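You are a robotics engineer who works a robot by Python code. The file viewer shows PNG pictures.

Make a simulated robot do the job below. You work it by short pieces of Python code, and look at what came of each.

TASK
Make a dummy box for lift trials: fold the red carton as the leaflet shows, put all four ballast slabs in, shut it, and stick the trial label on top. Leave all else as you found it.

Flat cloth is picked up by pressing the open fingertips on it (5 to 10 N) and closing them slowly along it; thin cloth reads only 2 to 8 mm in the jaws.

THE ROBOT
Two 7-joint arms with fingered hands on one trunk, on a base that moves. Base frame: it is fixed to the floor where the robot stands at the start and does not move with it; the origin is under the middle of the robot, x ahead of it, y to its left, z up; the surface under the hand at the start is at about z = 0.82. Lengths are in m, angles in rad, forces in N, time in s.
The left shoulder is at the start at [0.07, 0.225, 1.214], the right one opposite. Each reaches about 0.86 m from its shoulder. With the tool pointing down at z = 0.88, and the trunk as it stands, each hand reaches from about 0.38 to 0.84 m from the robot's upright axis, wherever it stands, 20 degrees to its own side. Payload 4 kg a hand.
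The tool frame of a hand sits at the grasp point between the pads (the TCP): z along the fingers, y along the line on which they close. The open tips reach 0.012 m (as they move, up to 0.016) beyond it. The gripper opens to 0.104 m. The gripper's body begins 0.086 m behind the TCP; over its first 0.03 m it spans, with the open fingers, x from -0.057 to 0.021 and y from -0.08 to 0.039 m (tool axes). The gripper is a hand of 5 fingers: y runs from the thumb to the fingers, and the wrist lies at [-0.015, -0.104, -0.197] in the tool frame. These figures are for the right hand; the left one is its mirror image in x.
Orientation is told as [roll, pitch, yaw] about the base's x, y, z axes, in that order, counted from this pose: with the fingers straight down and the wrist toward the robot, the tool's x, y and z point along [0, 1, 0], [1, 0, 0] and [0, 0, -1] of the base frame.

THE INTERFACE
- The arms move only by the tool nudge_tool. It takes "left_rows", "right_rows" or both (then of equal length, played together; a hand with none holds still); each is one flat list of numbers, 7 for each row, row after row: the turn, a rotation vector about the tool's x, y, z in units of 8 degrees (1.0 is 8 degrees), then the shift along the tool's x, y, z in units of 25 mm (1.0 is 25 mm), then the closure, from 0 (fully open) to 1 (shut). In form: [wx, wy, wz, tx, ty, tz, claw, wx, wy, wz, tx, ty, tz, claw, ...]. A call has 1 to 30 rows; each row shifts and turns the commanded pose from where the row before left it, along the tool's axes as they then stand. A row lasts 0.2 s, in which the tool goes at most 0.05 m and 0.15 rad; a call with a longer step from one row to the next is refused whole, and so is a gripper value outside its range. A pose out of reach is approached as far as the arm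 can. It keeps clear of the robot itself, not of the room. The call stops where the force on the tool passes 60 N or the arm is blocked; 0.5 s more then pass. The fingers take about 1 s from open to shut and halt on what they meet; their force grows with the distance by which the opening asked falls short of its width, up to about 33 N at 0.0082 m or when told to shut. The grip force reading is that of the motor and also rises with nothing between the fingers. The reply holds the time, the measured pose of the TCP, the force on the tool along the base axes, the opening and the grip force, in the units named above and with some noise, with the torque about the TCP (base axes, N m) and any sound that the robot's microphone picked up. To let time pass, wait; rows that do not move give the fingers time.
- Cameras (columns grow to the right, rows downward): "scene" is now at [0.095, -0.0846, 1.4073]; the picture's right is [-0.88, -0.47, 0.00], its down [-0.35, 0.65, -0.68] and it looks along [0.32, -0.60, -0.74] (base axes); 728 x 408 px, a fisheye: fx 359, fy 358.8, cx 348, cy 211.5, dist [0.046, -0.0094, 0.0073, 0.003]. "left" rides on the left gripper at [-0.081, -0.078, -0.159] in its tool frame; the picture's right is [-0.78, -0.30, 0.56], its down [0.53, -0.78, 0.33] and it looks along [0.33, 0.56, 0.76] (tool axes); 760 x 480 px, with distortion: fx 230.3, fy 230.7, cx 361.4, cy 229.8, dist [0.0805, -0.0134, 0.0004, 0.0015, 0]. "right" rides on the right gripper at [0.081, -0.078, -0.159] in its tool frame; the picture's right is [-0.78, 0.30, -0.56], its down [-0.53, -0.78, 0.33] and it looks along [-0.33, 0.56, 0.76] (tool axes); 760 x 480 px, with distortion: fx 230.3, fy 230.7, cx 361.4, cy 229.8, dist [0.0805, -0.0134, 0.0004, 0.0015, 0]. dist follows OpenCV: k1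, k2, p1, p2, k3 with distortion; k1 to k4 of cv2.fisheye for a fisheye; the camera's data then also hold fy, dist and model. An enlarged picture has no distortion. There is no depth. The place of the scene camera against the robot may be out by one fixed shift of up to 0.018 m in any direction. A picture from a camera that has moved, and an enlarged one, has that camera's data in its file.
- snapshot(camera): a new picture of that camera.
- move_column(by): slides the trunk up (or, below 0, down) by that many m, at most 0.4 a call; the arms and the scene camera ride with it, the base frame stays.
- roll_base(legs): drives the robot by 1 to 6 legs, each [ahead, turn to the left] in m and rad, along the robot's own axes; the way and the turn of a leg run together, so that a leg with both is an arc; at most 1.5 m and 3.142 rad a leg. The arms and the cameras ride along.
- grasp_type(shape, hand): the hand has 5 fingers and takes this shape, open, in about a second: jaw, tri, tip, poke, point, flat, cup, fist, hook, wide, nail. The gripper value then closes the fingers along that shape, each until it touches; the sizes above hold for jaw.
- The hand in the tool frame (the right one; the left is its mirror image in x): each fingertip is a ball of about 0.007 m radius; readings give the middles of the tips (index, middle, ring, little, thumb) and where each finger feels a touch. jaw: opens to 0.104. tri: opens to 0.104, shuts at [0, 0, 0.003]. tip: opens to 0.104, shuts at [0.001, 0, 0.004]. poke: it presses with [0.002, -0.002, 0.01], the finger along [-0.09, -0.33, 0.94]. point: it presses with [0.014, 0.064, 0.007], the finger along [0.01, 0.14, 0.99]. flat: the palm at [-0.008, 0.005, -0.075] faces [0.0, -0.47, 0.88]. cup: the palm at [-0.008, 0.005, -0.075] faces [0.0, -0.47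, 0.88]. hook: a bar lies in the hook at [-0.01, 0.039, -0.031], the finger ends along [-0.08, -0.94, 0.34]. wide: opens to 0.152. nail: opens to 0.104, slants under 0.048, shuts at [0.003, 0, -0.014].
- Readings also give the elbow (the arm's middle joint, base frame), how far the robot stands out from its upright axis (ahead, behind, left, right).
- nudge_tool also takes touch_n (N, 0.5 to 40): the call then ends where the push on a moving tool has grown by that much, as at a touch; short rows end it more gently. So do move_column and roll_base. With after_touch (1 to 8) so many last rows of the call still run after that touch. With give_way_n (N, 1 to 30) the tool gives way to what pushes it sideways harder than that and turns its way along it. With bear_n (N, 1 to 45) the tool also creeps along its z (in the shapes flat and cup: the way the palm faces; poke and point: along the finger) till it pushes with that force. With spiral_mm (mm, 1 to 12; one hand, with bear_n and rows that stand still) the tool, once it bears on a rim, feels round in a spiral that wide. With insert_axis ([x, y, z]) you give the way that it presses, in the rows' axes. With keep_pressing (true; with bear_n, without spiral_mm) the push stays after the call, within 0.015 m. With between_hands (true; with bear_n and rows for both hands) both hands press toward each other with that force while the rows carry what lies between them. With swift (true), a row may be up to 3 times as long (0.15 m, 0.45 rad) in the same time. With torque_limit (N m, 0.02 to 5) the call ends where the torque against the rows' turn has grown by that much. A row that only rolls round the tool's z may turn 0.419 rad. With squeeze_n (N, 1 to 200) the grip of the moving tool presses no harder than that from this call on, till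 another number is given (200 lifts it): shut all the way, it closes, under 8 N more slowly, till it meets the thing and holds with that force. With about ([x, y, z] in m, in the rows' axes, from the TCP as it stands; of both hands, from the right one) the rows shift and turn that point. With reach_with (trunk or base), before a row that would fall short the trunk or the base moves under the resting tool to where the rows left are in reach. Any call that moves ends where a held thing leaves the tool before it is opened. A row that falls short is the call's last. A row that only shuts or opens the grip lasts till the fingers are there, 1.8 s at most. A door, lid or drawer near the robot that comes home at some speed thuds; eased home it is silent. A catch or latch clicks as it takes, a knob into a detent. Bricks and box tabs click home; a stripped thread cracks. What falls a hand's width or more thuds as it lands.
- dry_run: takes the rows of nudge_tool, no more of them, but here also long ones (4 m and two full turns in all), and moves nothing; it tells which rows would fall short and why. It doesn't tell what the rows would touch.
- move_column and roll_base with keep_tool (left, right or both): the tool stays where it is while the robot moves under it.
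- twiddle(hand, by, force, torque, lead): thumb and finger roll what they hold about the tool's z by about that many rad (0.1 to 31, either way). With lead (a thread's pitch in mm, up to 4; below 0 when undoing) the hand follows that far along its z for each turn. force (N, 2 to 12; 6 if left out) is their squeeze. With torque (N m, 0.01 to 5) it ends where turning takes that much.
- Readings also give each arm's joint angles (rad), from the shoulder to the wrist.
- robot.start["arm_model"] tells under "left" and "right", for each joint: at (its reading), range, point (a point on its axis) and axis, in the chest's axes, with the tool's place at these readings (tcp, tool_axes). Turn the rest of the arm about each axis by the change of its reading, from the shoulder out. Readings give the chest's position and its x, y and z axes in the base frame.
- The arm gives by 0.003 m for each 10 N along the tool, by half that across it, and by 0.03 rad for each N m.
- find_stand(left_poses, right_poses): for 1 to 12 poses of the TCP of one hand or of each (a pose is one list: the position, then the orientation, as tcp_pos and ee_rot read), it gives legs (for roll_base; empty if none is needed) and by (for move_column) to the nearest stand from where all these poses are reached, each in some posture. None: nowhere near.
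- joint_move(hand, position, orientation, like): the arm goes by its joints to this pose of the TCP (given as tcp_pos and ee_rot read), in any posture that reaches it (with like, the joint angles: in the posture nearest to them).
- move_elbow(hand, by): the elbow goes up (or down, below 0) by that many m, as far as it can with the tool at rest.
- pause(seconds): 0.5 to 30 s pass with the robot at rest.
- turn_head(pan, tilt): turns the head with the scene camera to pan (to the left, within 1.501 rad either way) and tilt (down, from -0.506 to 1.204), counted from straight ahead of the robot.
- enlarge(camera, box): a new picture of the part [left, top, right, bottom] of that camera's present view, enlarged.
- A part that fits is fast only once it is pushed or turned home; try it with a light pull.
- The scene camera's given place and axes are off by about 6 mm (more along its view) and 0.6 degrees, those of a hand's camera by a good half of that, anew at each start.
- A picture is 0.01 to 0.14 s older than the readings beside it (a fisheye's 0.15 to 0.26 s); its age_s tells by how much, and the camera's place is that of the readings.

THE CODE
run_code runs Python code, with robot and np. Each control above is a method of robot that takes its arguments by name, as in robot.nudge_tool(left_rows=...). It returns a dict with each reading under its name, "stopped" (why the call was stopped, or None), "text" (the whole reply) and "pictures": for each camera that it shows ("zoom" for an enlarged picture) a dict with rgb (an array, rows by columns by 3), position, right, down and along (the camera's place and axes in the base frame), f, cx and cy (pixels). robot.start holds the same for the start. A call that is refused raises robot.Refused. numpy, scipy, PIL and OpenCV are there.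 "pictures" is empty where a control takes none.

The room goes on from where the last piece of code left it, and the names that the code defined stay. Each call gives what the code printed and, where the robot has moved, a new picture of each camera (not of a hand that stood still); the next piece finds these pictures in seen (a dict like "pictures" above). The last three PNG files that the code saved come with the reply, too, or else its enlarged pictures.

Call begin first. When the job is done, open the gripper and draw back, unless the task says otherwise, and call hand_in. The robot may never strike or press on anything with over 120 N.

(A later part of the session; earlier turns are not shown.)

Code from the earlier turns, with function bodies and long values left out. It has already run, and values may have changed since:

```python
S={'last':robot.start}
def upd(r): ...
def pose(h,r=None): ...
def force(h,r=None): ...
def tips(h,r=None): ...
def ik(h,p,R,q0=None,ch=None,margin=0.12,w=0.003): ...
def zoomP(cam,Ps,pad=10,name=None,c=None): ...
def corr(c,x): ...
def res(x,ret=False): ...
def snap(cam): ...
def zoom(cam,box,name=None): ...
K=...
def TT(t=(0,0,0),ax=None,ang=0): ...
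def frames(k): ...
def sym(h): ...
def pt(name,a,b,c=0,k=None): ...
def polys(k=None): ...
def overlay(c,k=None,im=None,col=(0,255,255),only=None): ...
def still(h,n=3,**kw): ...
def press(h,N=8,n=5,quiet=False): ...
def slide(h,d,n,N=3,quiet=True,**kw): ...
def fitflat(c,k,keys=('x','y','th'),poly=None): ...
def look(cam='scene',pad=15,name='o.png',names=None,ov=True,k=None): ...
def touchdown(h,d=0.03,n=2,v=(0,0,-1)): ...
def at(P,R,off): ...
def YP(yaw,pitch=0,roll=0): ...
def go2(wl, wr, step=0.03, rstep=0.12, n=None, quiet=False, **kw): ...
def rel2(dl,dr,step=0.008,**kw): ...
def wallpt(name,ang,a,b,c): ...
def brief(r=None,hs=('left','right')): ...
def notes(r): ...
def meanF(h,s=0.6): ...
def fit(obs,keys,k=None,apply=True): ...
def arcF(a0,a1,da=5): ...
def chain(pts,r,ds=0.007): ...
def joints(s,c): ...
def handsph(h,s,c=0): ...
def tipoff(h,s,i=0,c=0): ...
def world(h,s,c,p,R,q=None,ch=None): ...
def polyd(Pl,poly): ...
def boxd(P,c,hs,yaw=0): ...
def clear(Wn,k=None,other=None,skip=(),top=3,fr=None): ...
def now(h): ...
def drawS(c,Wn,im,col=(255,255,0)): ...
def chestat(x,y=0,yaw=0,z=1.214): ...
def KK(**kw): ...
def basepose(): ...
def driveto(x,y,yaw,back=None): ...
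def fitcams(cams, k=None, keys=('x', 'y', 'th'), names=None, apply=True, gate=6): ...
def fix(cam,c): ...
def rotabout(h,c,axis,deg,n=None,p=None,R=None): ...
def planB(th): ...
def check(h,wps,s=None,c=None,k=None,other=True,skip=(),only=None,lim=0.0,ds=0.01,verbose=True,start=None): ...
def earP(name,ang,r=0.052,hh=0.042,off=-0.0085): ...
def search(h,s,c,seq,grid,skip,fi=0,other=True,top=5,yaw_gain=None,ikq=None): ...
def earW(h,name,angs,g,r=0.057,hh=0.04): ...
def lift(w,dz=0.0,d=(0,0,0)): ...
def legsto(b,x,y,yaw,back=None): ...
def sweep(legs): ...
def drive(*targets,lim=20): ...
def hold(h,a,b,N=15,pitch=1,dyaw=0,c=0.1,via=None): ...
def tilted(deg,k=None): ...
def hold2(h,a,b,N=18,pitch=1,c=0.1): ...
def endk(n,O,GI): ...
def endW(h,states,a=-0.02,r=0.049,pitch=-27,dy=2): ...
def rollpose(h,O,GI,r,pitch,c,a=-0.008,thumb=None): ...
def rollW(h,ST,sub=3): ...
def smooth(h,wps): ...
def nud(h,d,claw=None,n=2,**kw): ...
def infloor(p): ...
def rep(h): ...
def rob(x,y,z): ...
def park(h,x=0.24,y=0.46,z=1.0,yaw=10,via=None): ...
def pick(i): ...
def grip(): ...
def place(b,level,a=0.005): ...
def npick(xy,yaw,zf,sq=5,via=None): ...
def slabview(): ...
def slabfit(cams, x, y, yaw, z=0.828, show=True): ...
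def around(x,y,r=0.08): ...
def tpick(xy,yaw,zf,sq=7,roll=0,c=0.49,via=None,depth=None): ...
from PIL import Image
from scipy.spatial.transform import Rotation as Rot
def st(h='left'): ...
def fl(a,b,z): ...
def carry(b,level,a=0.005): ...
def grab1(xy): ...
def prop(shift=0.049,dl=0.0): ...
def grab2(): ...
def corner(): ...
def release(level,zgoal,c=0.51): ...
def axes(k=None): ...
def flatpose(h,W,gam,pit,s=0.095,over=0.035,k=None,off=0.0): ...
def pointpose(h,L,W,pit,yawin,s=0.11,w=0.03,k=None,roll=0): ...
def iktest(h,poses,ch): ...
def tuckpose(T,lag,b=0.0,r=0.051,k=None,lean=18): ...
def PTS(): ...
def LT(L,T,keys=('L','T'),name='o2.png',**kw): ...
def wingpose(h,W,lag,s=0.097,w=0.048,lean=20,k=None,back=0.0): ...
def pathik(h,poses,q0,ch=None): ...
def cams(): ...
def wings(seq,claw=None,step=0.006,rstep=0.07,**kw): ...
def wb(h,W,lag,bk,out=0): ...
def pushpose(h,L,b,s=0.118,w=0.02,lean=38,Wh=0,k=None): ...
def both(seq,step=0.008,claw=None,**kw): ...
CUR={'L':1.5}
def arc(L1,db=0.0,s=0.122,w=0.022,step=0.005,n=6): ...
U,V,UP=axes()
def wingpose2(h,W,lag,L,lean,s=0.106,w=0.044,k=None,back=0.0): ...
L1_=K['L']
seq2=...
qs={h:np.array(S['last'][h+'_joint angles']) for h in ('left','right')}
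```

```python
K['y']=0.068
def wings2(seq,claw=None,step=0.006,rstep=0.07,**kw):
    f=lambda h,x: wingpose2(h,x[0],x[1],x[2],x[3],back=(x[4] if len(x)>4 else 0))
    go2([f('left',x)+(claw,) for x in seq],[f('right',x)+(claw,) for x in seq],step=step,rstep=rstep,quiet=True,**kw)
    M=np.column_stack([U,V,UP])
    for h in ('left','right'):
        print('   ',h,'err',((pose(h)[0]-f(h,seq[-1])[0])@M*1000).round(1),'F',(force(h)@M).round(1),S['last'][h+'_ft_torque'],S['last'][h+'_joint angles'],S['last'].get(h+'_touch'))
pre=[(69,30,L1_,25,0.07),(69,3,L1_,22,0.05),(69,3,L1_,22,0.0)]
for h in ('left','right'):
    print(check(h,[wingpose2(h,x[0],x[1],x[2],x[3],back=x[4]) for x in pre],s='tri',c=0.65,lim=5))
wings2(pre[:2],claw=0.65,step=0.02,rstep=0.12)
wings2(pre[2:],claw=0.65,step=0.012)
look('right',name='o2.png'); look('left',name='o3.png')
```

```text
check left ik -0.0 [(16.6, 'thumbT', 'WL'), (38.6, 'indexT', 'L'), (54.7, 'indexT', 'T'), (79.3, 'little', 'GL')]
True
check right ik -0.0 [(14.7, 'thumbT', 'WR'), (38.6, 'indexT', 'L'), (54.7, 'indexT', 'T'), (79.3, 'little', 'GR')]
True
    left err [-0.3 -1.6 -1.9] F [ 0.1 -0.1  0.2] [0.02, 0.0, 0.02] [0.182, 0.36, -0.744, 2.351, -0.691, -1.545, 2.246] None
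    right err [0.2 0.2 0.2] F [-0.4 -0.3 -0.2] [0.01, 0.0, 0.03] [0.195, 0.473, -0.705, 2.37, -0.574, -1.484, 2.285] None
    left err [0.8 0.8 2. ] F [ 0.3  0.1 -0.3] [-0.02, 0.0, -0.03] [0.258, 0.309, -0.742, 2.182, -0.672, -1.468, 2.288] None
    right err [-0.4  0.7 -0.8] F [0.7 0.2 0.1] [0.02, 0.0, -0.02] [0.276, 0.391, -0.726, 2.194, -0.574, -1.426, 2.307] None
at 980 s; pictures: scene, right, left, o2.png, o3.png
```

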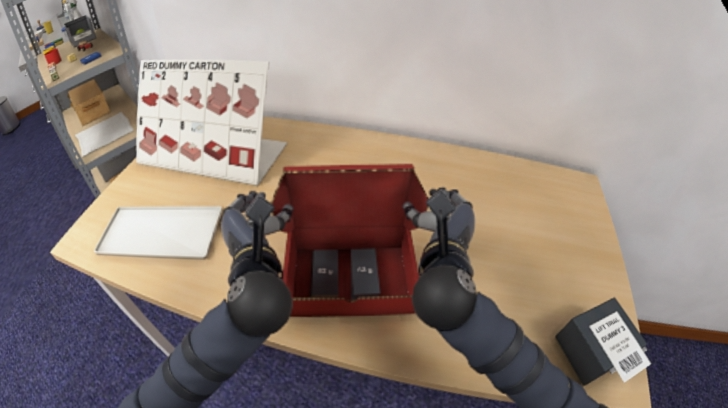

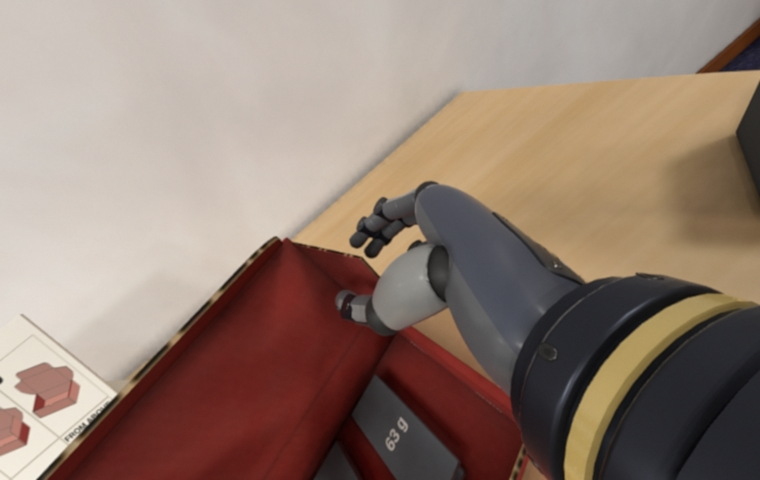

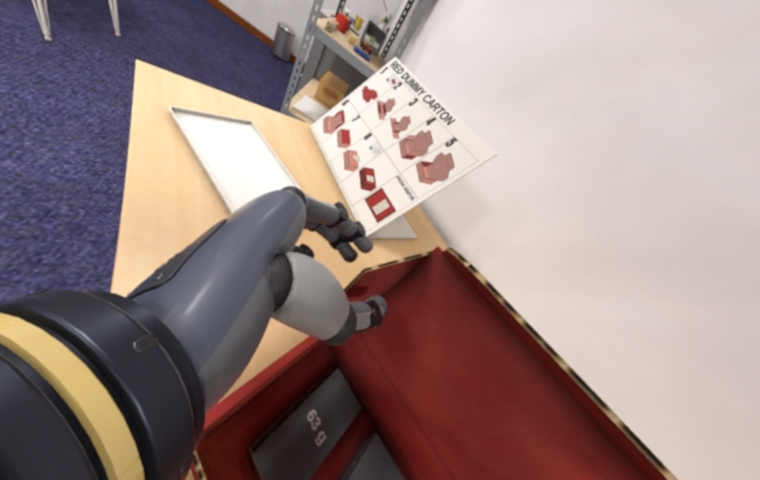

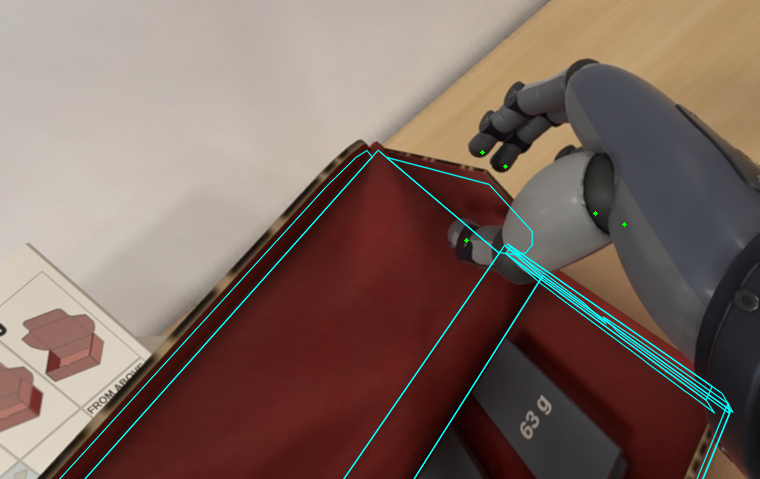

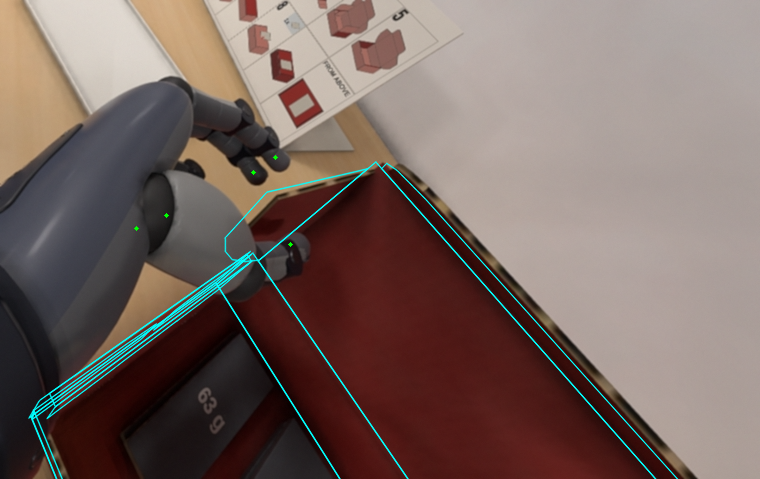

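```python
K['y']-=0.002; K['x']+=0.0006
wings2([(69,3,L1_,22)]*1,claw=0.8)
wings2([(69,3,L1_,22)]*4,claw=1.0,squeeze_n=15)
wings2([(80,10,L1_,22),(91,18,L1_,22)])
wings2([(91,18,15,21),(91,18,24,20)],step=0.006)
k=KK(L=24,WL=91,WR=91)
look('right',name='o2.png',k=k); look('left',name='o3.png',k=k); look('scene',name='o1.png',k=k)
```

```text
left err [-1.   0.1 -1.3] F [ 0.5 -0.4 -0.3] [0.0, 0.02, -0.02] [0.255, 0.302, -0.75, 2.175, -0.688, -1.468, 2.286] None
    right err [ 0.2 -0.6  1.7] F [-0.1 -0.   0.2] [0.0, -0.01, -0.01] [0.271, 0.408, -0.721, 2.199, -0.571, -1.41, 2.307] None
    left err [-0.2 -0.  -0.3] F [-0.3  1.6  1.1] [-0.05, -0.05, 0.05] [0.255, 0.302, -0.747, 2.173, -0.682, -1.464, 2.292] [[-0.0093, -0.0011, 0.005], [0.0085, -0.0018, 0.0043], None, None, [0.0001, -0.0041, 0.003]]
    right err [-0.4 -0.3 -0.8] F [-0.3 -2.   1.1] [0.04, 0.0, -0.01] [0.274, 0.41, -0.735, 2.19, -0.579, -1.415, 2.332] [[0.0085, -0.0009, 0.0049], [-0.0084, -0.0013, 0.0043], None, None, [0.0, -0.0047, 0.003]]
    left err [-0.2  1.1  1.3] F [0.4 5.3 0.9] [-0.1, 0.0, 0.17] [0.276, 0.166, -0.798, 2.094, -0.846, -1.59, 2.307] [[-0.009, -0.0002, 0.0045], [0.0077, -0.0023, 0.0054], None, None, [0.0, -0.0064, 0.0007]]
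    right err [ 1.5 -2.3 -0.8] F [ 0.3 -4.6  0.2] [0.01, -0.06, -0.16] [0.293, 0.274, -0.785, 2.133, -0.733, -1.55, 2.33] [[0.0085, 0.0018, 0.005], [-0.0069, 0.0003, 0.0079], None, None, [-0.0002, -0.0049, 0.0004]]
    left err [0.2 1.5 4.5] F [1.  6.1 5.6] [-0.16, -0.14, 0.2] [0.187, 0.215, -0.855, 2.131, -0.929, -1.557, 2.414] [[-0.0091, -0.0004, 0.0056], [0.009, -0.0036, 0.0043], None, None, [-0.0004, -0.0061, 0.002]]
    right err [-0.5 -0.5  2.5] F [-0.3 -4.9  1.1] [0.05, -0.14, -0.18] [0.201, 0.314, -0.836, 2.173, -0.829, -1.525, 2.421] [[0.0098, 0.0022, 0.0054], [-0.0052, 0.0005, 0.0089], None, None, [0.0003, -0.0055, -0.0001]]
at 985 s; pictures: scene, right, left, o2.png, o3.png, o1.png
```

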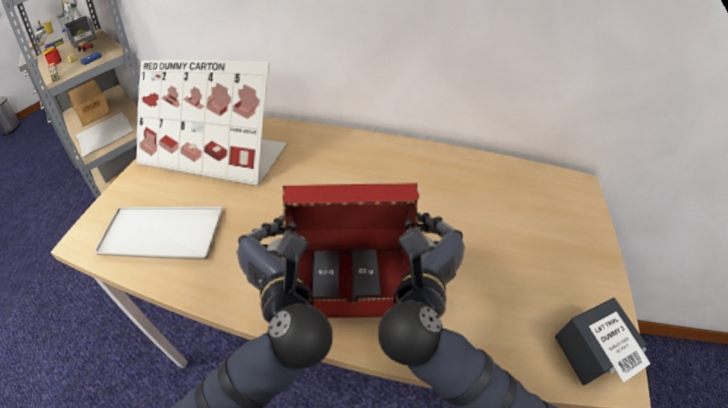

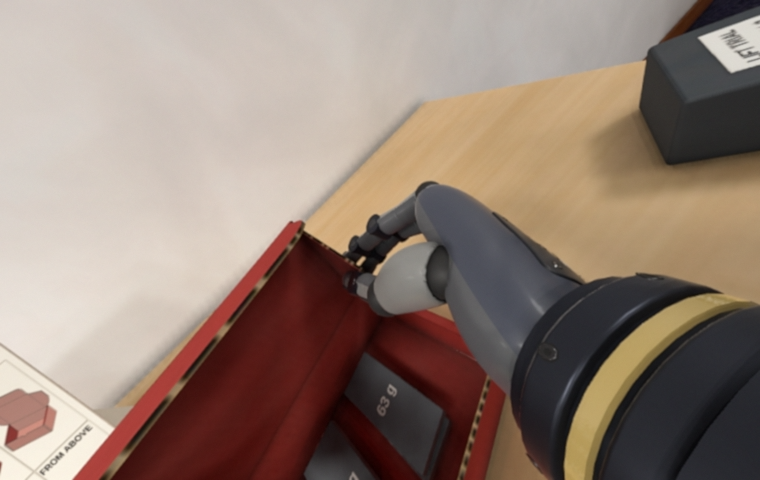

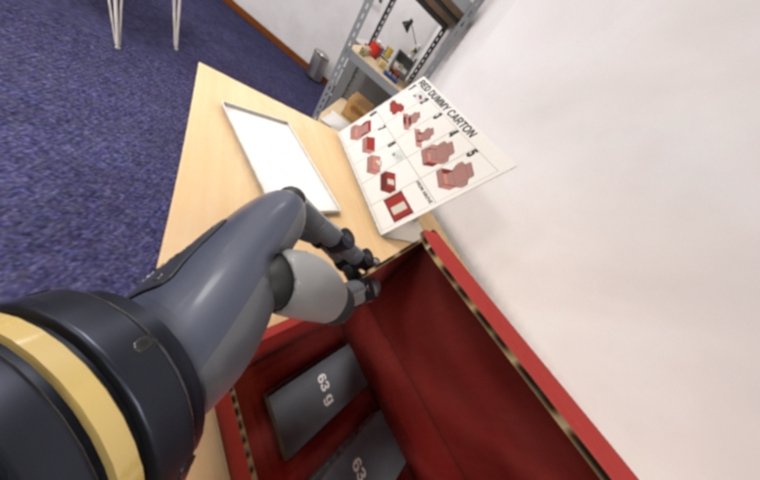

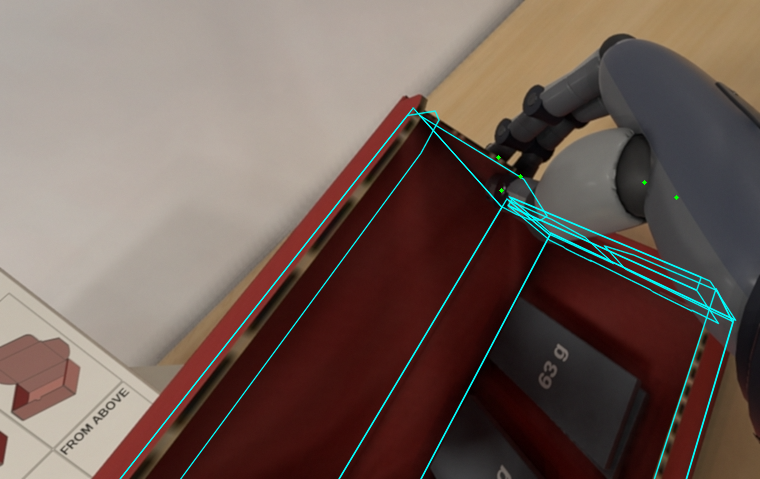

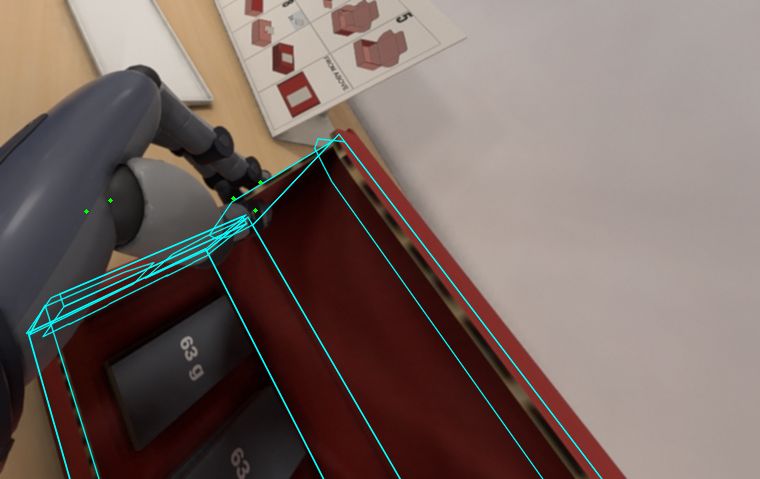

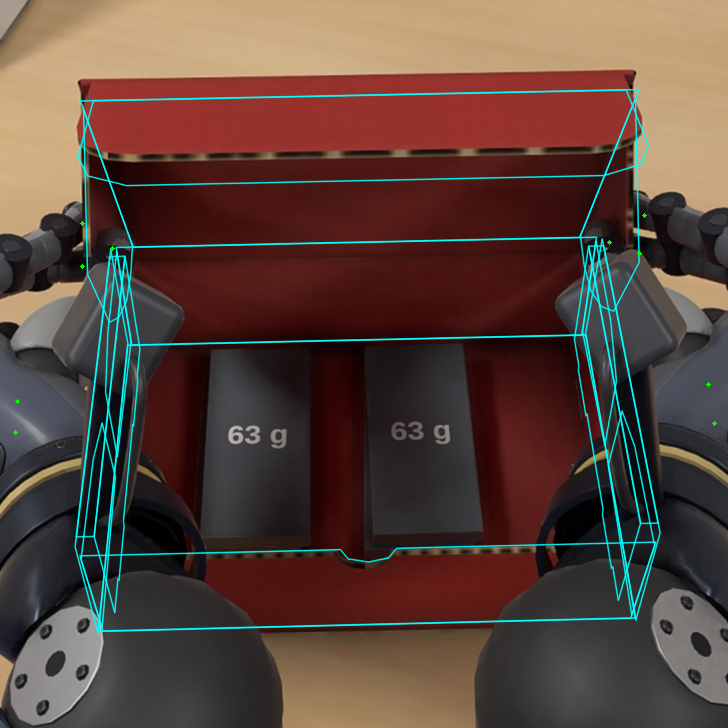

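```python
a=zoomP('scene',[fl(0.09,0.14,0.88),fl(0.02,0.07,0.88),fl(0.09,0.14,0.95),fl(0.02,0.07,0.95)])
b_=zoomP('scene',[fl(0.09,-0.14,0.88),fl(0.02,-0.07,0.88),fl(0.09,-0.14,0.95),fl(0.02,-0.07,0.95)])
Image.fromarray(np.hstack([a['rgb'],b_['rgb']])).resize((1200,600)).save('z1.png')
def gam(c,g=0.6): return (255*(c['rgb']/255.)**g).astype(np.uint8)
a=zoom('left',[280,250,420,390]); b_=zoom('right',[300,250,440,390])
Image.fromarray(np.hstack([gam(a),gam(b_)])).resize((1300,410)).save('z2.png')
upd(robot.pause(seconds=0.8)); M=np.column_stack([U,V,UP]); print(force('left')@M,force('right')@M)
```

```text
[0.2377 5.3548 5.9   ] [-0.253  -6.1608  2.    ]
at 986 s; pictures: scene, z1.png, z2.png
```

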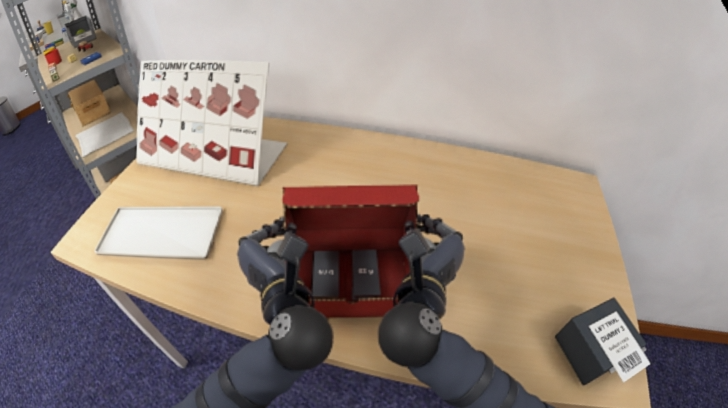

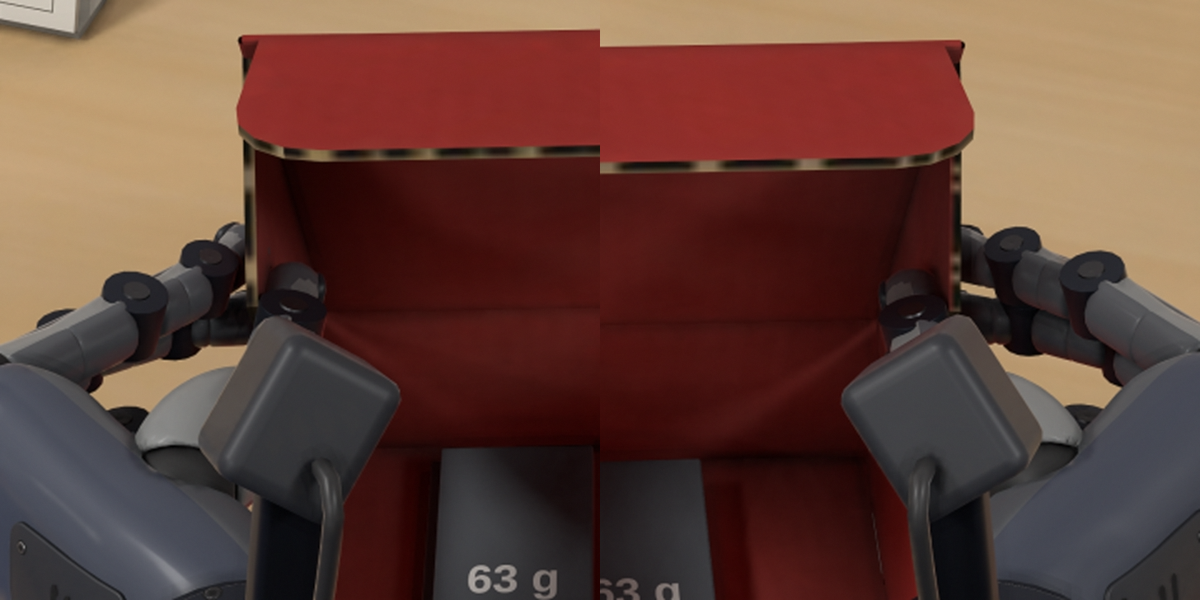

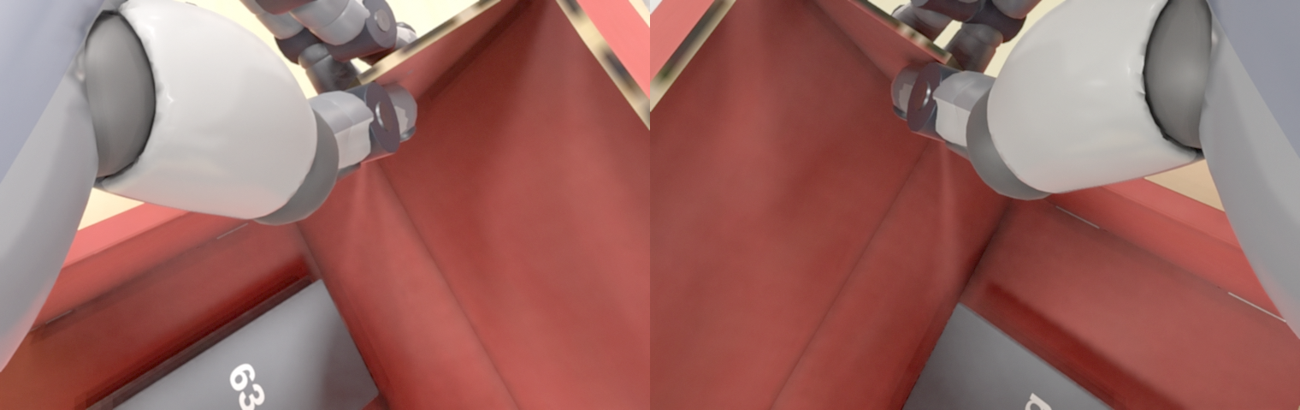

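```python
def FF():
    upd(robot.pause(seconds=0.6)); M=np.column_stack([U,V,UP])
    print('F',(force('left')@M).round(1),(force('right')@M).round(1),'tcp',infloor(pose('left')[0]),infloor(pose('right')[0]))
FF()
rel2(-V*0.003,V*0.003,quiet=True); FF()
k=KK(L=22,WL=94,WR=94)
look('scene',name='o1.png',k=k)
```

```text
F [-0.3  5.   5.9] [-0.8 -5.6  0.4] tcp [-0.0007  0.1066  0.1581] [-0.0015 -0.1056  0.156 ]
F [-1.4  8.   6.4] [ 0.4 -6.9  2.1] tcp [-0.0025  0.1041  0.1569] [-0.0022 -0.1026  0.1547]
at 987 s; pictures: scene, o1.png
```

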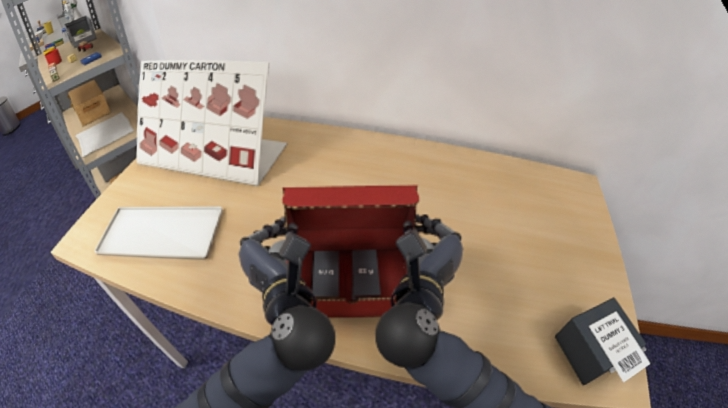

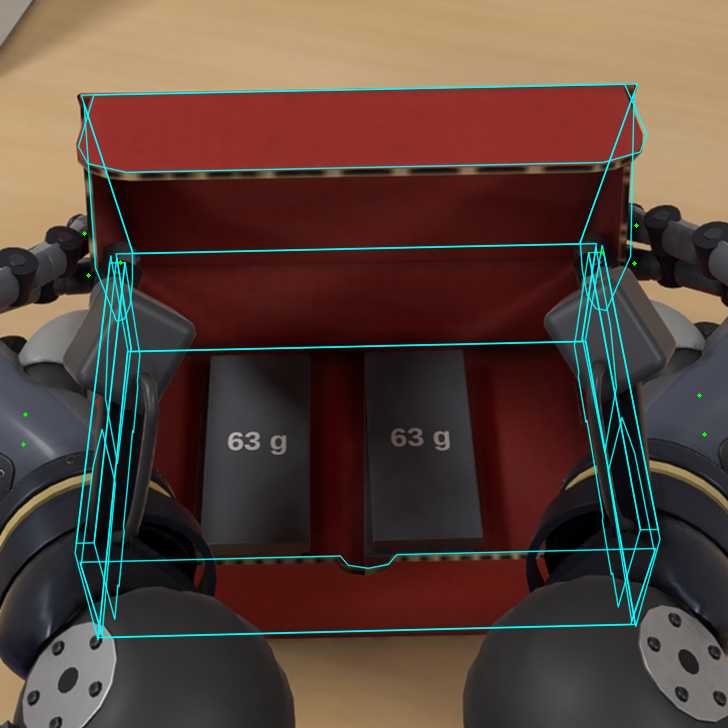

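```python
K['x']-=0.003*U[0]; K['y']-=0.003*U[1]
CUR['L']=22
def arc2(L1,dlean=0,db=0.0,s=0.106,w=0.044,step=0.004,n=4,**kw):
    f=lambda L: pt('L',s,0,w,KK(L=L))
    Ls=np.linspace(CUR['L'],L1,n+1)[1:]
    (pl,Rl),(pr,Rr)=pose('left'),pose('right')
    Q=lambda i: Rot.from_rotvec(-V*np.radians(dlean)*(i+1)/n).as_matrix()
    wl=[(pl+f(L)-f(CUR['L'])-V*db*(i+1)/n,Q(i)@Rl,None) for i,L in enumerate(Ls)]
    wr=[(pr+f(L)-f(CUR['L'])+V*db*(i+1)/n,Q(i)@Rr,None) for i,L in enumerate(Ls)]
    go2(wl,wr,step=step,quiet=True,**kw); CUR['L']=L1
    FF(); print(S['last']['left_ft_torque'],S['last']['right_ft_torque'])
arc2(30,dlean=3,db=-0.001,squeeze_n=10)
k=KK(L=30,WL=93,WR=93)
look('scene',name='o1.png',k=k)
```

```text
F [-2.4  4.3  5.1] [ 0.6 -4.7  2. ] tcp [-0.0099  0.1056  0.1454] [-0.011  -0.1023  0.1448]
[-0.14, -0.14, 0.14] [0.04, -0.1, -0.13]
at 990 s; pictures: scene, right, left, o1.png
```

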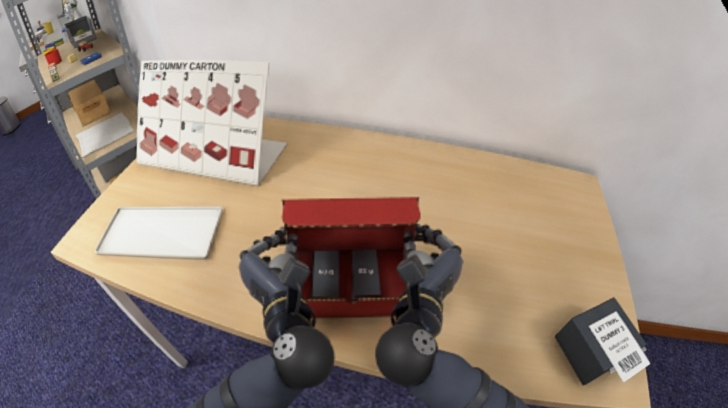

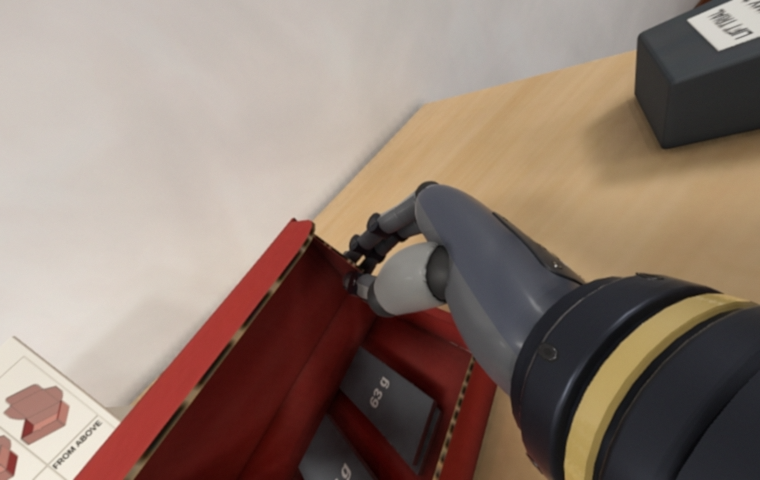

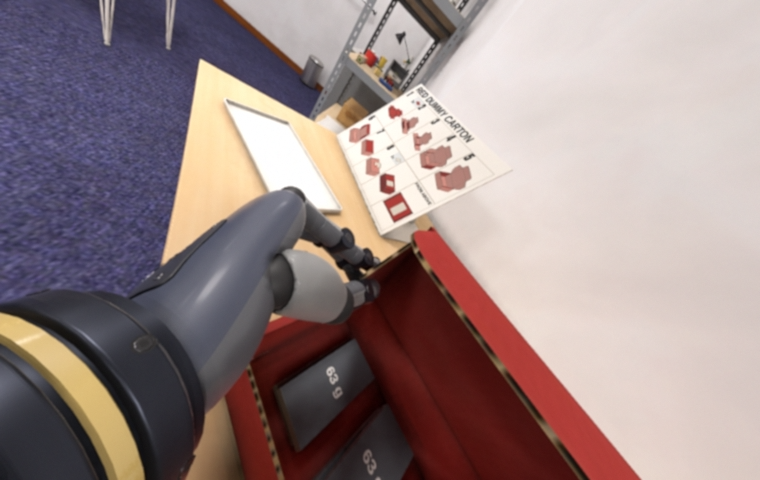

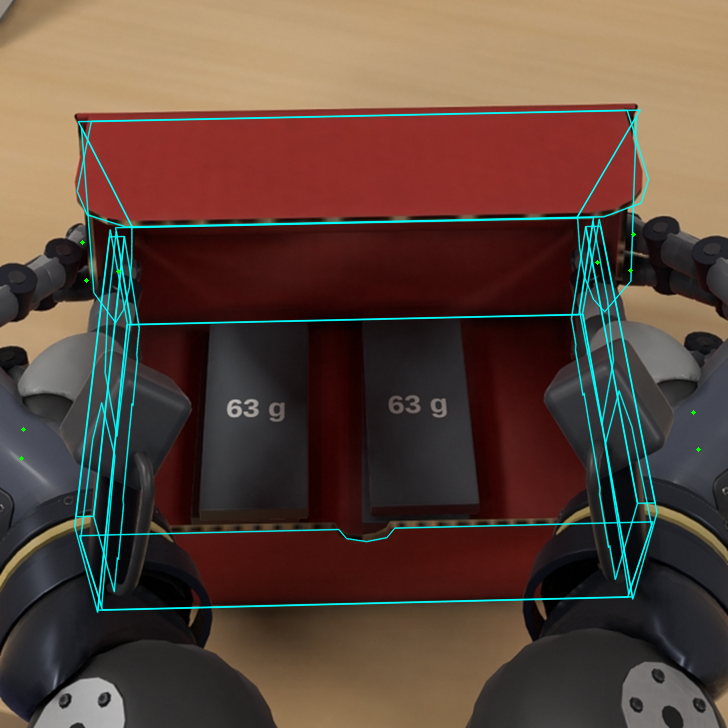

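```python
arc2(40,dlean=0)
for h in ('left','right'): print(clear(now(h),KK(L=39,WL=93,WR=93),top=5))
arc2(47,dlean=-1)
k=KK(L=46,WL=93,WR=93)
for h in ('left','right'): print(clear(now(h),k,top=5))
look('scene',name='o1.png',k=k)
```

```text
F [-3.2  6.1  4.3] [-0.6 -3.1  2.9] tcp [-0.0232  0.1047  0.1284] [-0.0228 -0.1035  0.1289]
[-0.14, -0.14, 0.17] [0.02, -0.09, -0.16]
[(-2.5, 'thumbT', 'WL'), (24.3, 'little', 'OL'), (24.5, 'little', 'GL'), (26.4, 'little', 'IL'), (26.5, 'little', 'F')]
[(-2.7, 'indexT', 'WR'), (24.7, 'little', 'GR'), (24.7, 'little', 'OR'), (26.5, 'little', 'IR'), (26.9, 'little', 'F')]
F [-2.9  5.1  3.7] [-0.4 -3.7  2.6] tcp [-0.0285  0.1054  0.1161] [-0.0291 -0.1031  0.1169]
[-0.12, -0.13, 0.18] [0.0, -0.12, -0.17]
[(-3.2, 'thumbT', 'WL'), (13.7, 'little', 'OL'), (15.1, 'little', 'GL'), (15.4, 'little', 'F'), (17.8, 'little', 'IL')]
[(-3.2, 'indexT', 'WR'), (14.6, 'little', 'OR'), (15.7, 'little', 'GR'), (16.1, 'little', 'F'), (18.1, 'little', 'IR')]
at 994 s; pictures: scene, right, left, o1.png
```

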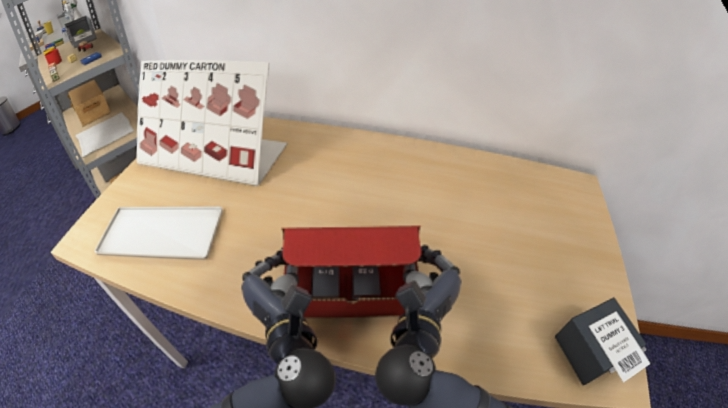

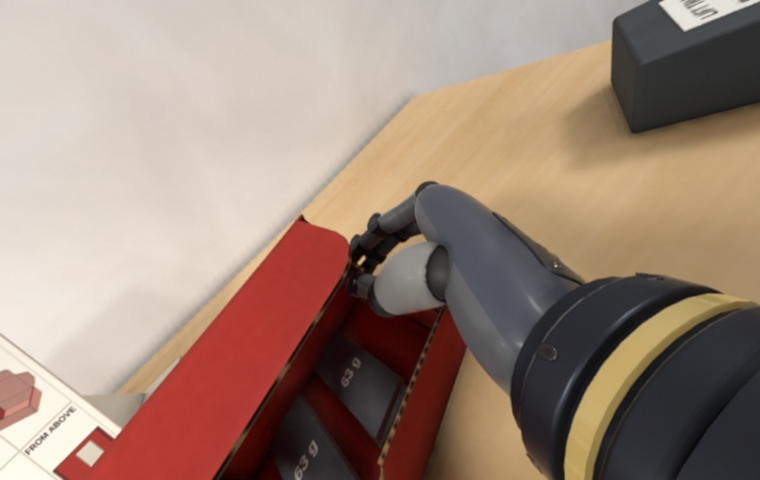

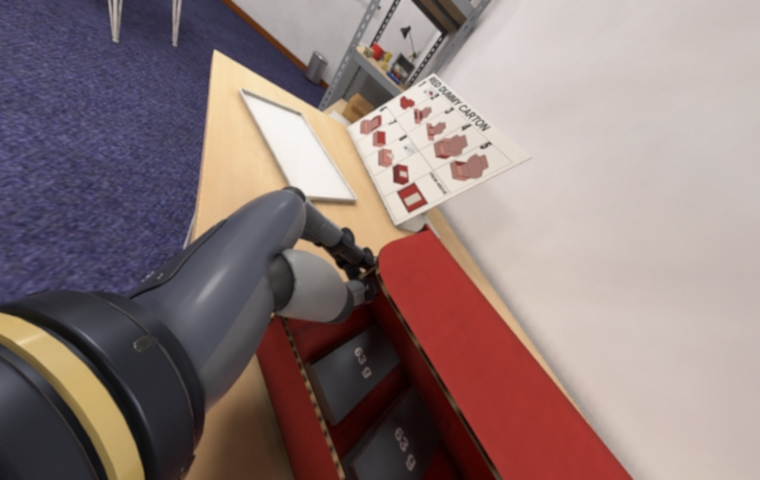

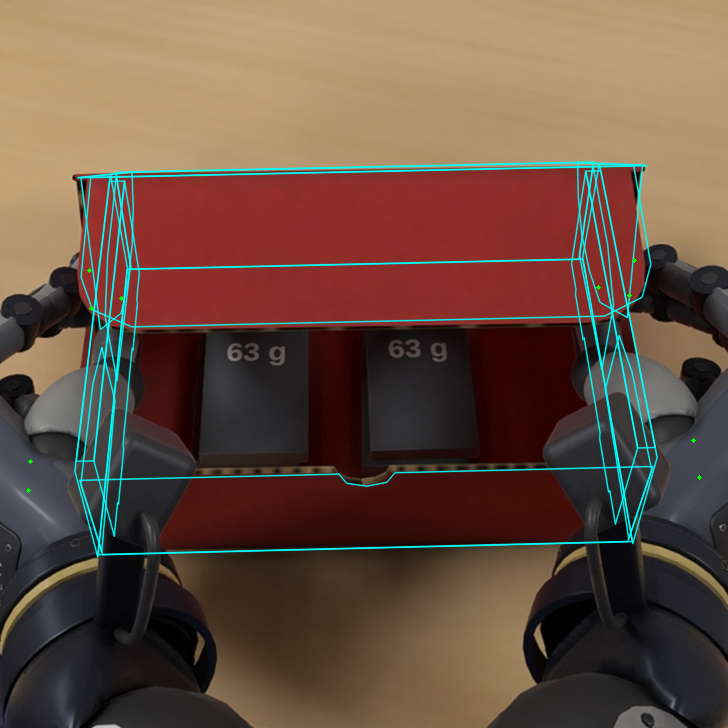

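```python
arc2(52,dlean=-2,db=-0.001)
for h in ('left','right'): print(clear(now(h),KK(L=51,WL=91,WR=91),top=4))
(pl,Rl),(pr,Rr)=pose('left'),pose('right')
go2([(pl,Rl,1.0)]*3,[(pr,Rr,1.0)]*3,quiet=True,squeeze_n=3)
(pl,Rl),(pr,Rr)=pose('left'),pose('right')
go2([(pl,Rl,c) for c in (0.97,0.93,0.88,0.8,0.75)],[(pr,Rr,c) for c in (0.97,0.93,0.88,0.8,0.75)],quiet=True,squeeze_n=200)
FF()
look('scene',name='o1.png',k=KK(L=35,WL=90,WR=90))
```

```text
F [-1.7  4.   3.2] [-0.4 -3.3  2.4] tcp [-0.0329  0.1055  0.105 ] [-0.0336 -0.104   0.1072]
[-0.1, -0.12, 0.15] [-0.01, -0.1, -0.14]
[(-2.1, 'indexT', 'WL'), (8.2, 'little', 'OL'), (8.8, 'little', 'F'), (11.1, 'little', 'GL')]
[(-3.7, 'indexT', 'WR'), (10.1, 'little', 'OR'), (10.5, 'little', 'F'), (12.7, 'little', 'GR')]
F [-0.1  0.9 -0.2] [-0.3 -0.3 -0.1] tcp [-0.0317  0.1065  0.1061] [-0.0322 -0.1018  0.1062]
at 1001 s; pictures: scene, right, left, o1.png
```

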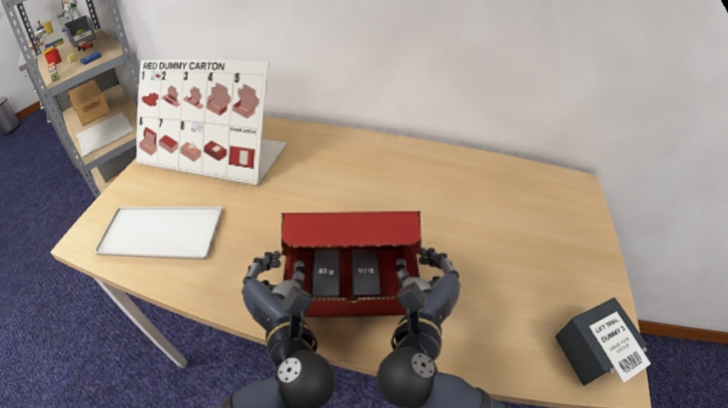

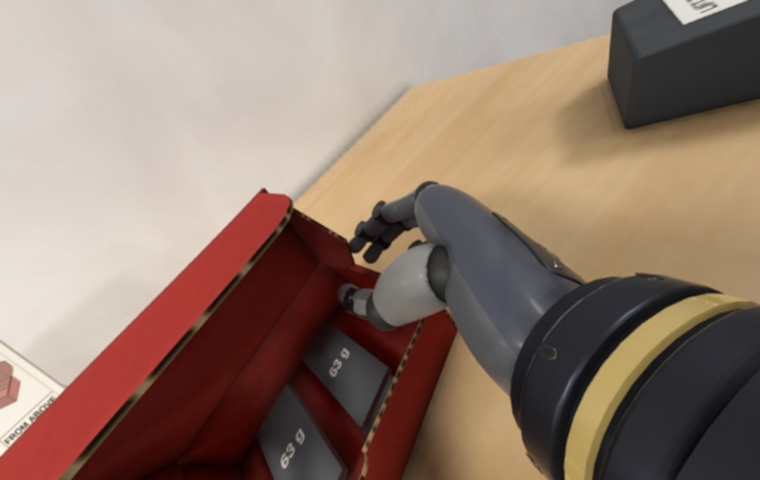

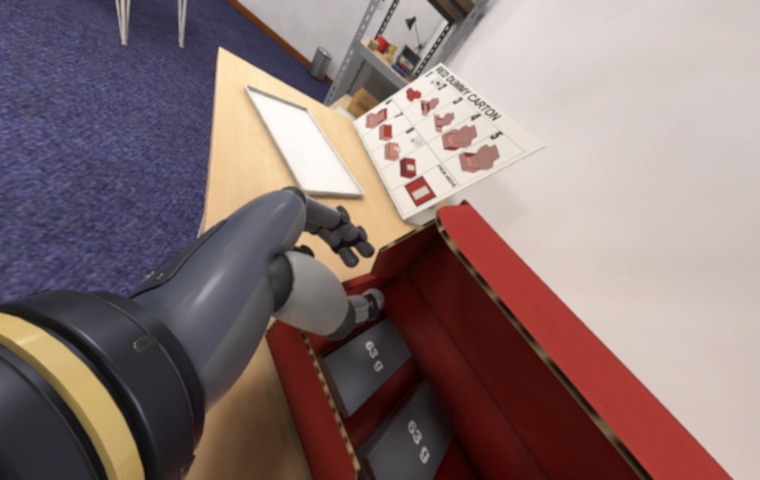

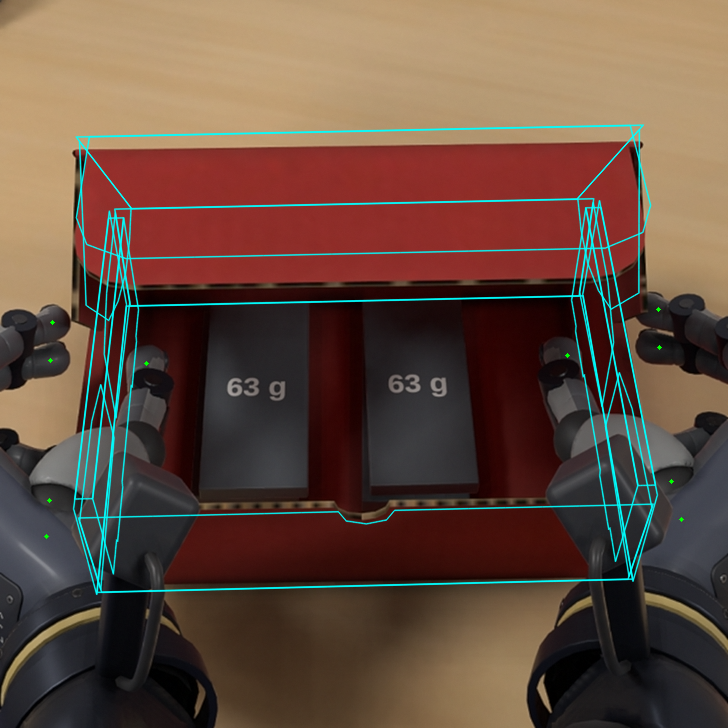

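```python
K.update(L=39,WL=87,WR=87,T=57)
K['x']+=0.003*U[0]; K['y']+=0.003*U[1]
(pl,Rl),(pr,Rr)=pose('left'),pose('right')
RL2=pushpose('left',40,0.2,Wh=15,lean=30); RR2=pushpose('right',40,0.2,Wh=15,lean=30)
wl_=[(pl-U*0.012+V*0.012+UP*0.01,Rl),(pl-U*0.015+V*0.06+UP*0.02,Rl),(fl(-0.03,0.23,0.96),RL2[1])]
wr_=[(pr-U*0.012-V*0.012+UP*0.01,Rr),(pr-U*0.015-V*0.06+UP*0.02,Rr),(fl(-0.03,-0.23,0.96),RR2[1])]
print(check('left',wl_,s='tri',c=0.75,lim=3),check('right',wr_,s='tri',c=0.75,lim=3))
```

```text
check left ik -0.0 [(11.2, 'thumbT', 'WL'), (29.7, 'little', 'OL'), (30.0, 'little', 'F'), (32.0, 'little', 'EFL')]
check right ik -0.0 [(11.8, 'thumbT', 'WR'), (28.7, 'little', 'OR'), (28.8, 'little', 'F'), (31.0, 'little', 'EFR')]
True True
at 1001 s; pictures: none, as the robot has not moved
```

```python
go2([w+(0.75,) for w in wl_],[w+(0.75,) for w in wr_],step=0.015,quiet=True)
def PTS(): return [pt('L',0.2,0.13),pt('L',0.2,-0.13),pt('floor',-0.1,0.15),pt('floor',-0.1,-0.15),pt('floor',0.1,0.15,0.08),pt('floor',0.1,-0.15,0.08),pt('L',0.15,0.13,-0.02),pt('L',0.15,-0.13,-0.02)]
fitcams(cams(),keys=('L','T','x','y','th'))
look('right',name='o2.png'); look('left',name='o3.png'); look('scene',name='o1.png')
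```

```text
{'L': 37.237, 'T': 64.9282, 'x': 0.4908, 'y': 0.0644, 'th': 16.8569} med 0.69
at 1005 s; pictures: scene, right, left, o2.png, o3.png, o1.png
```

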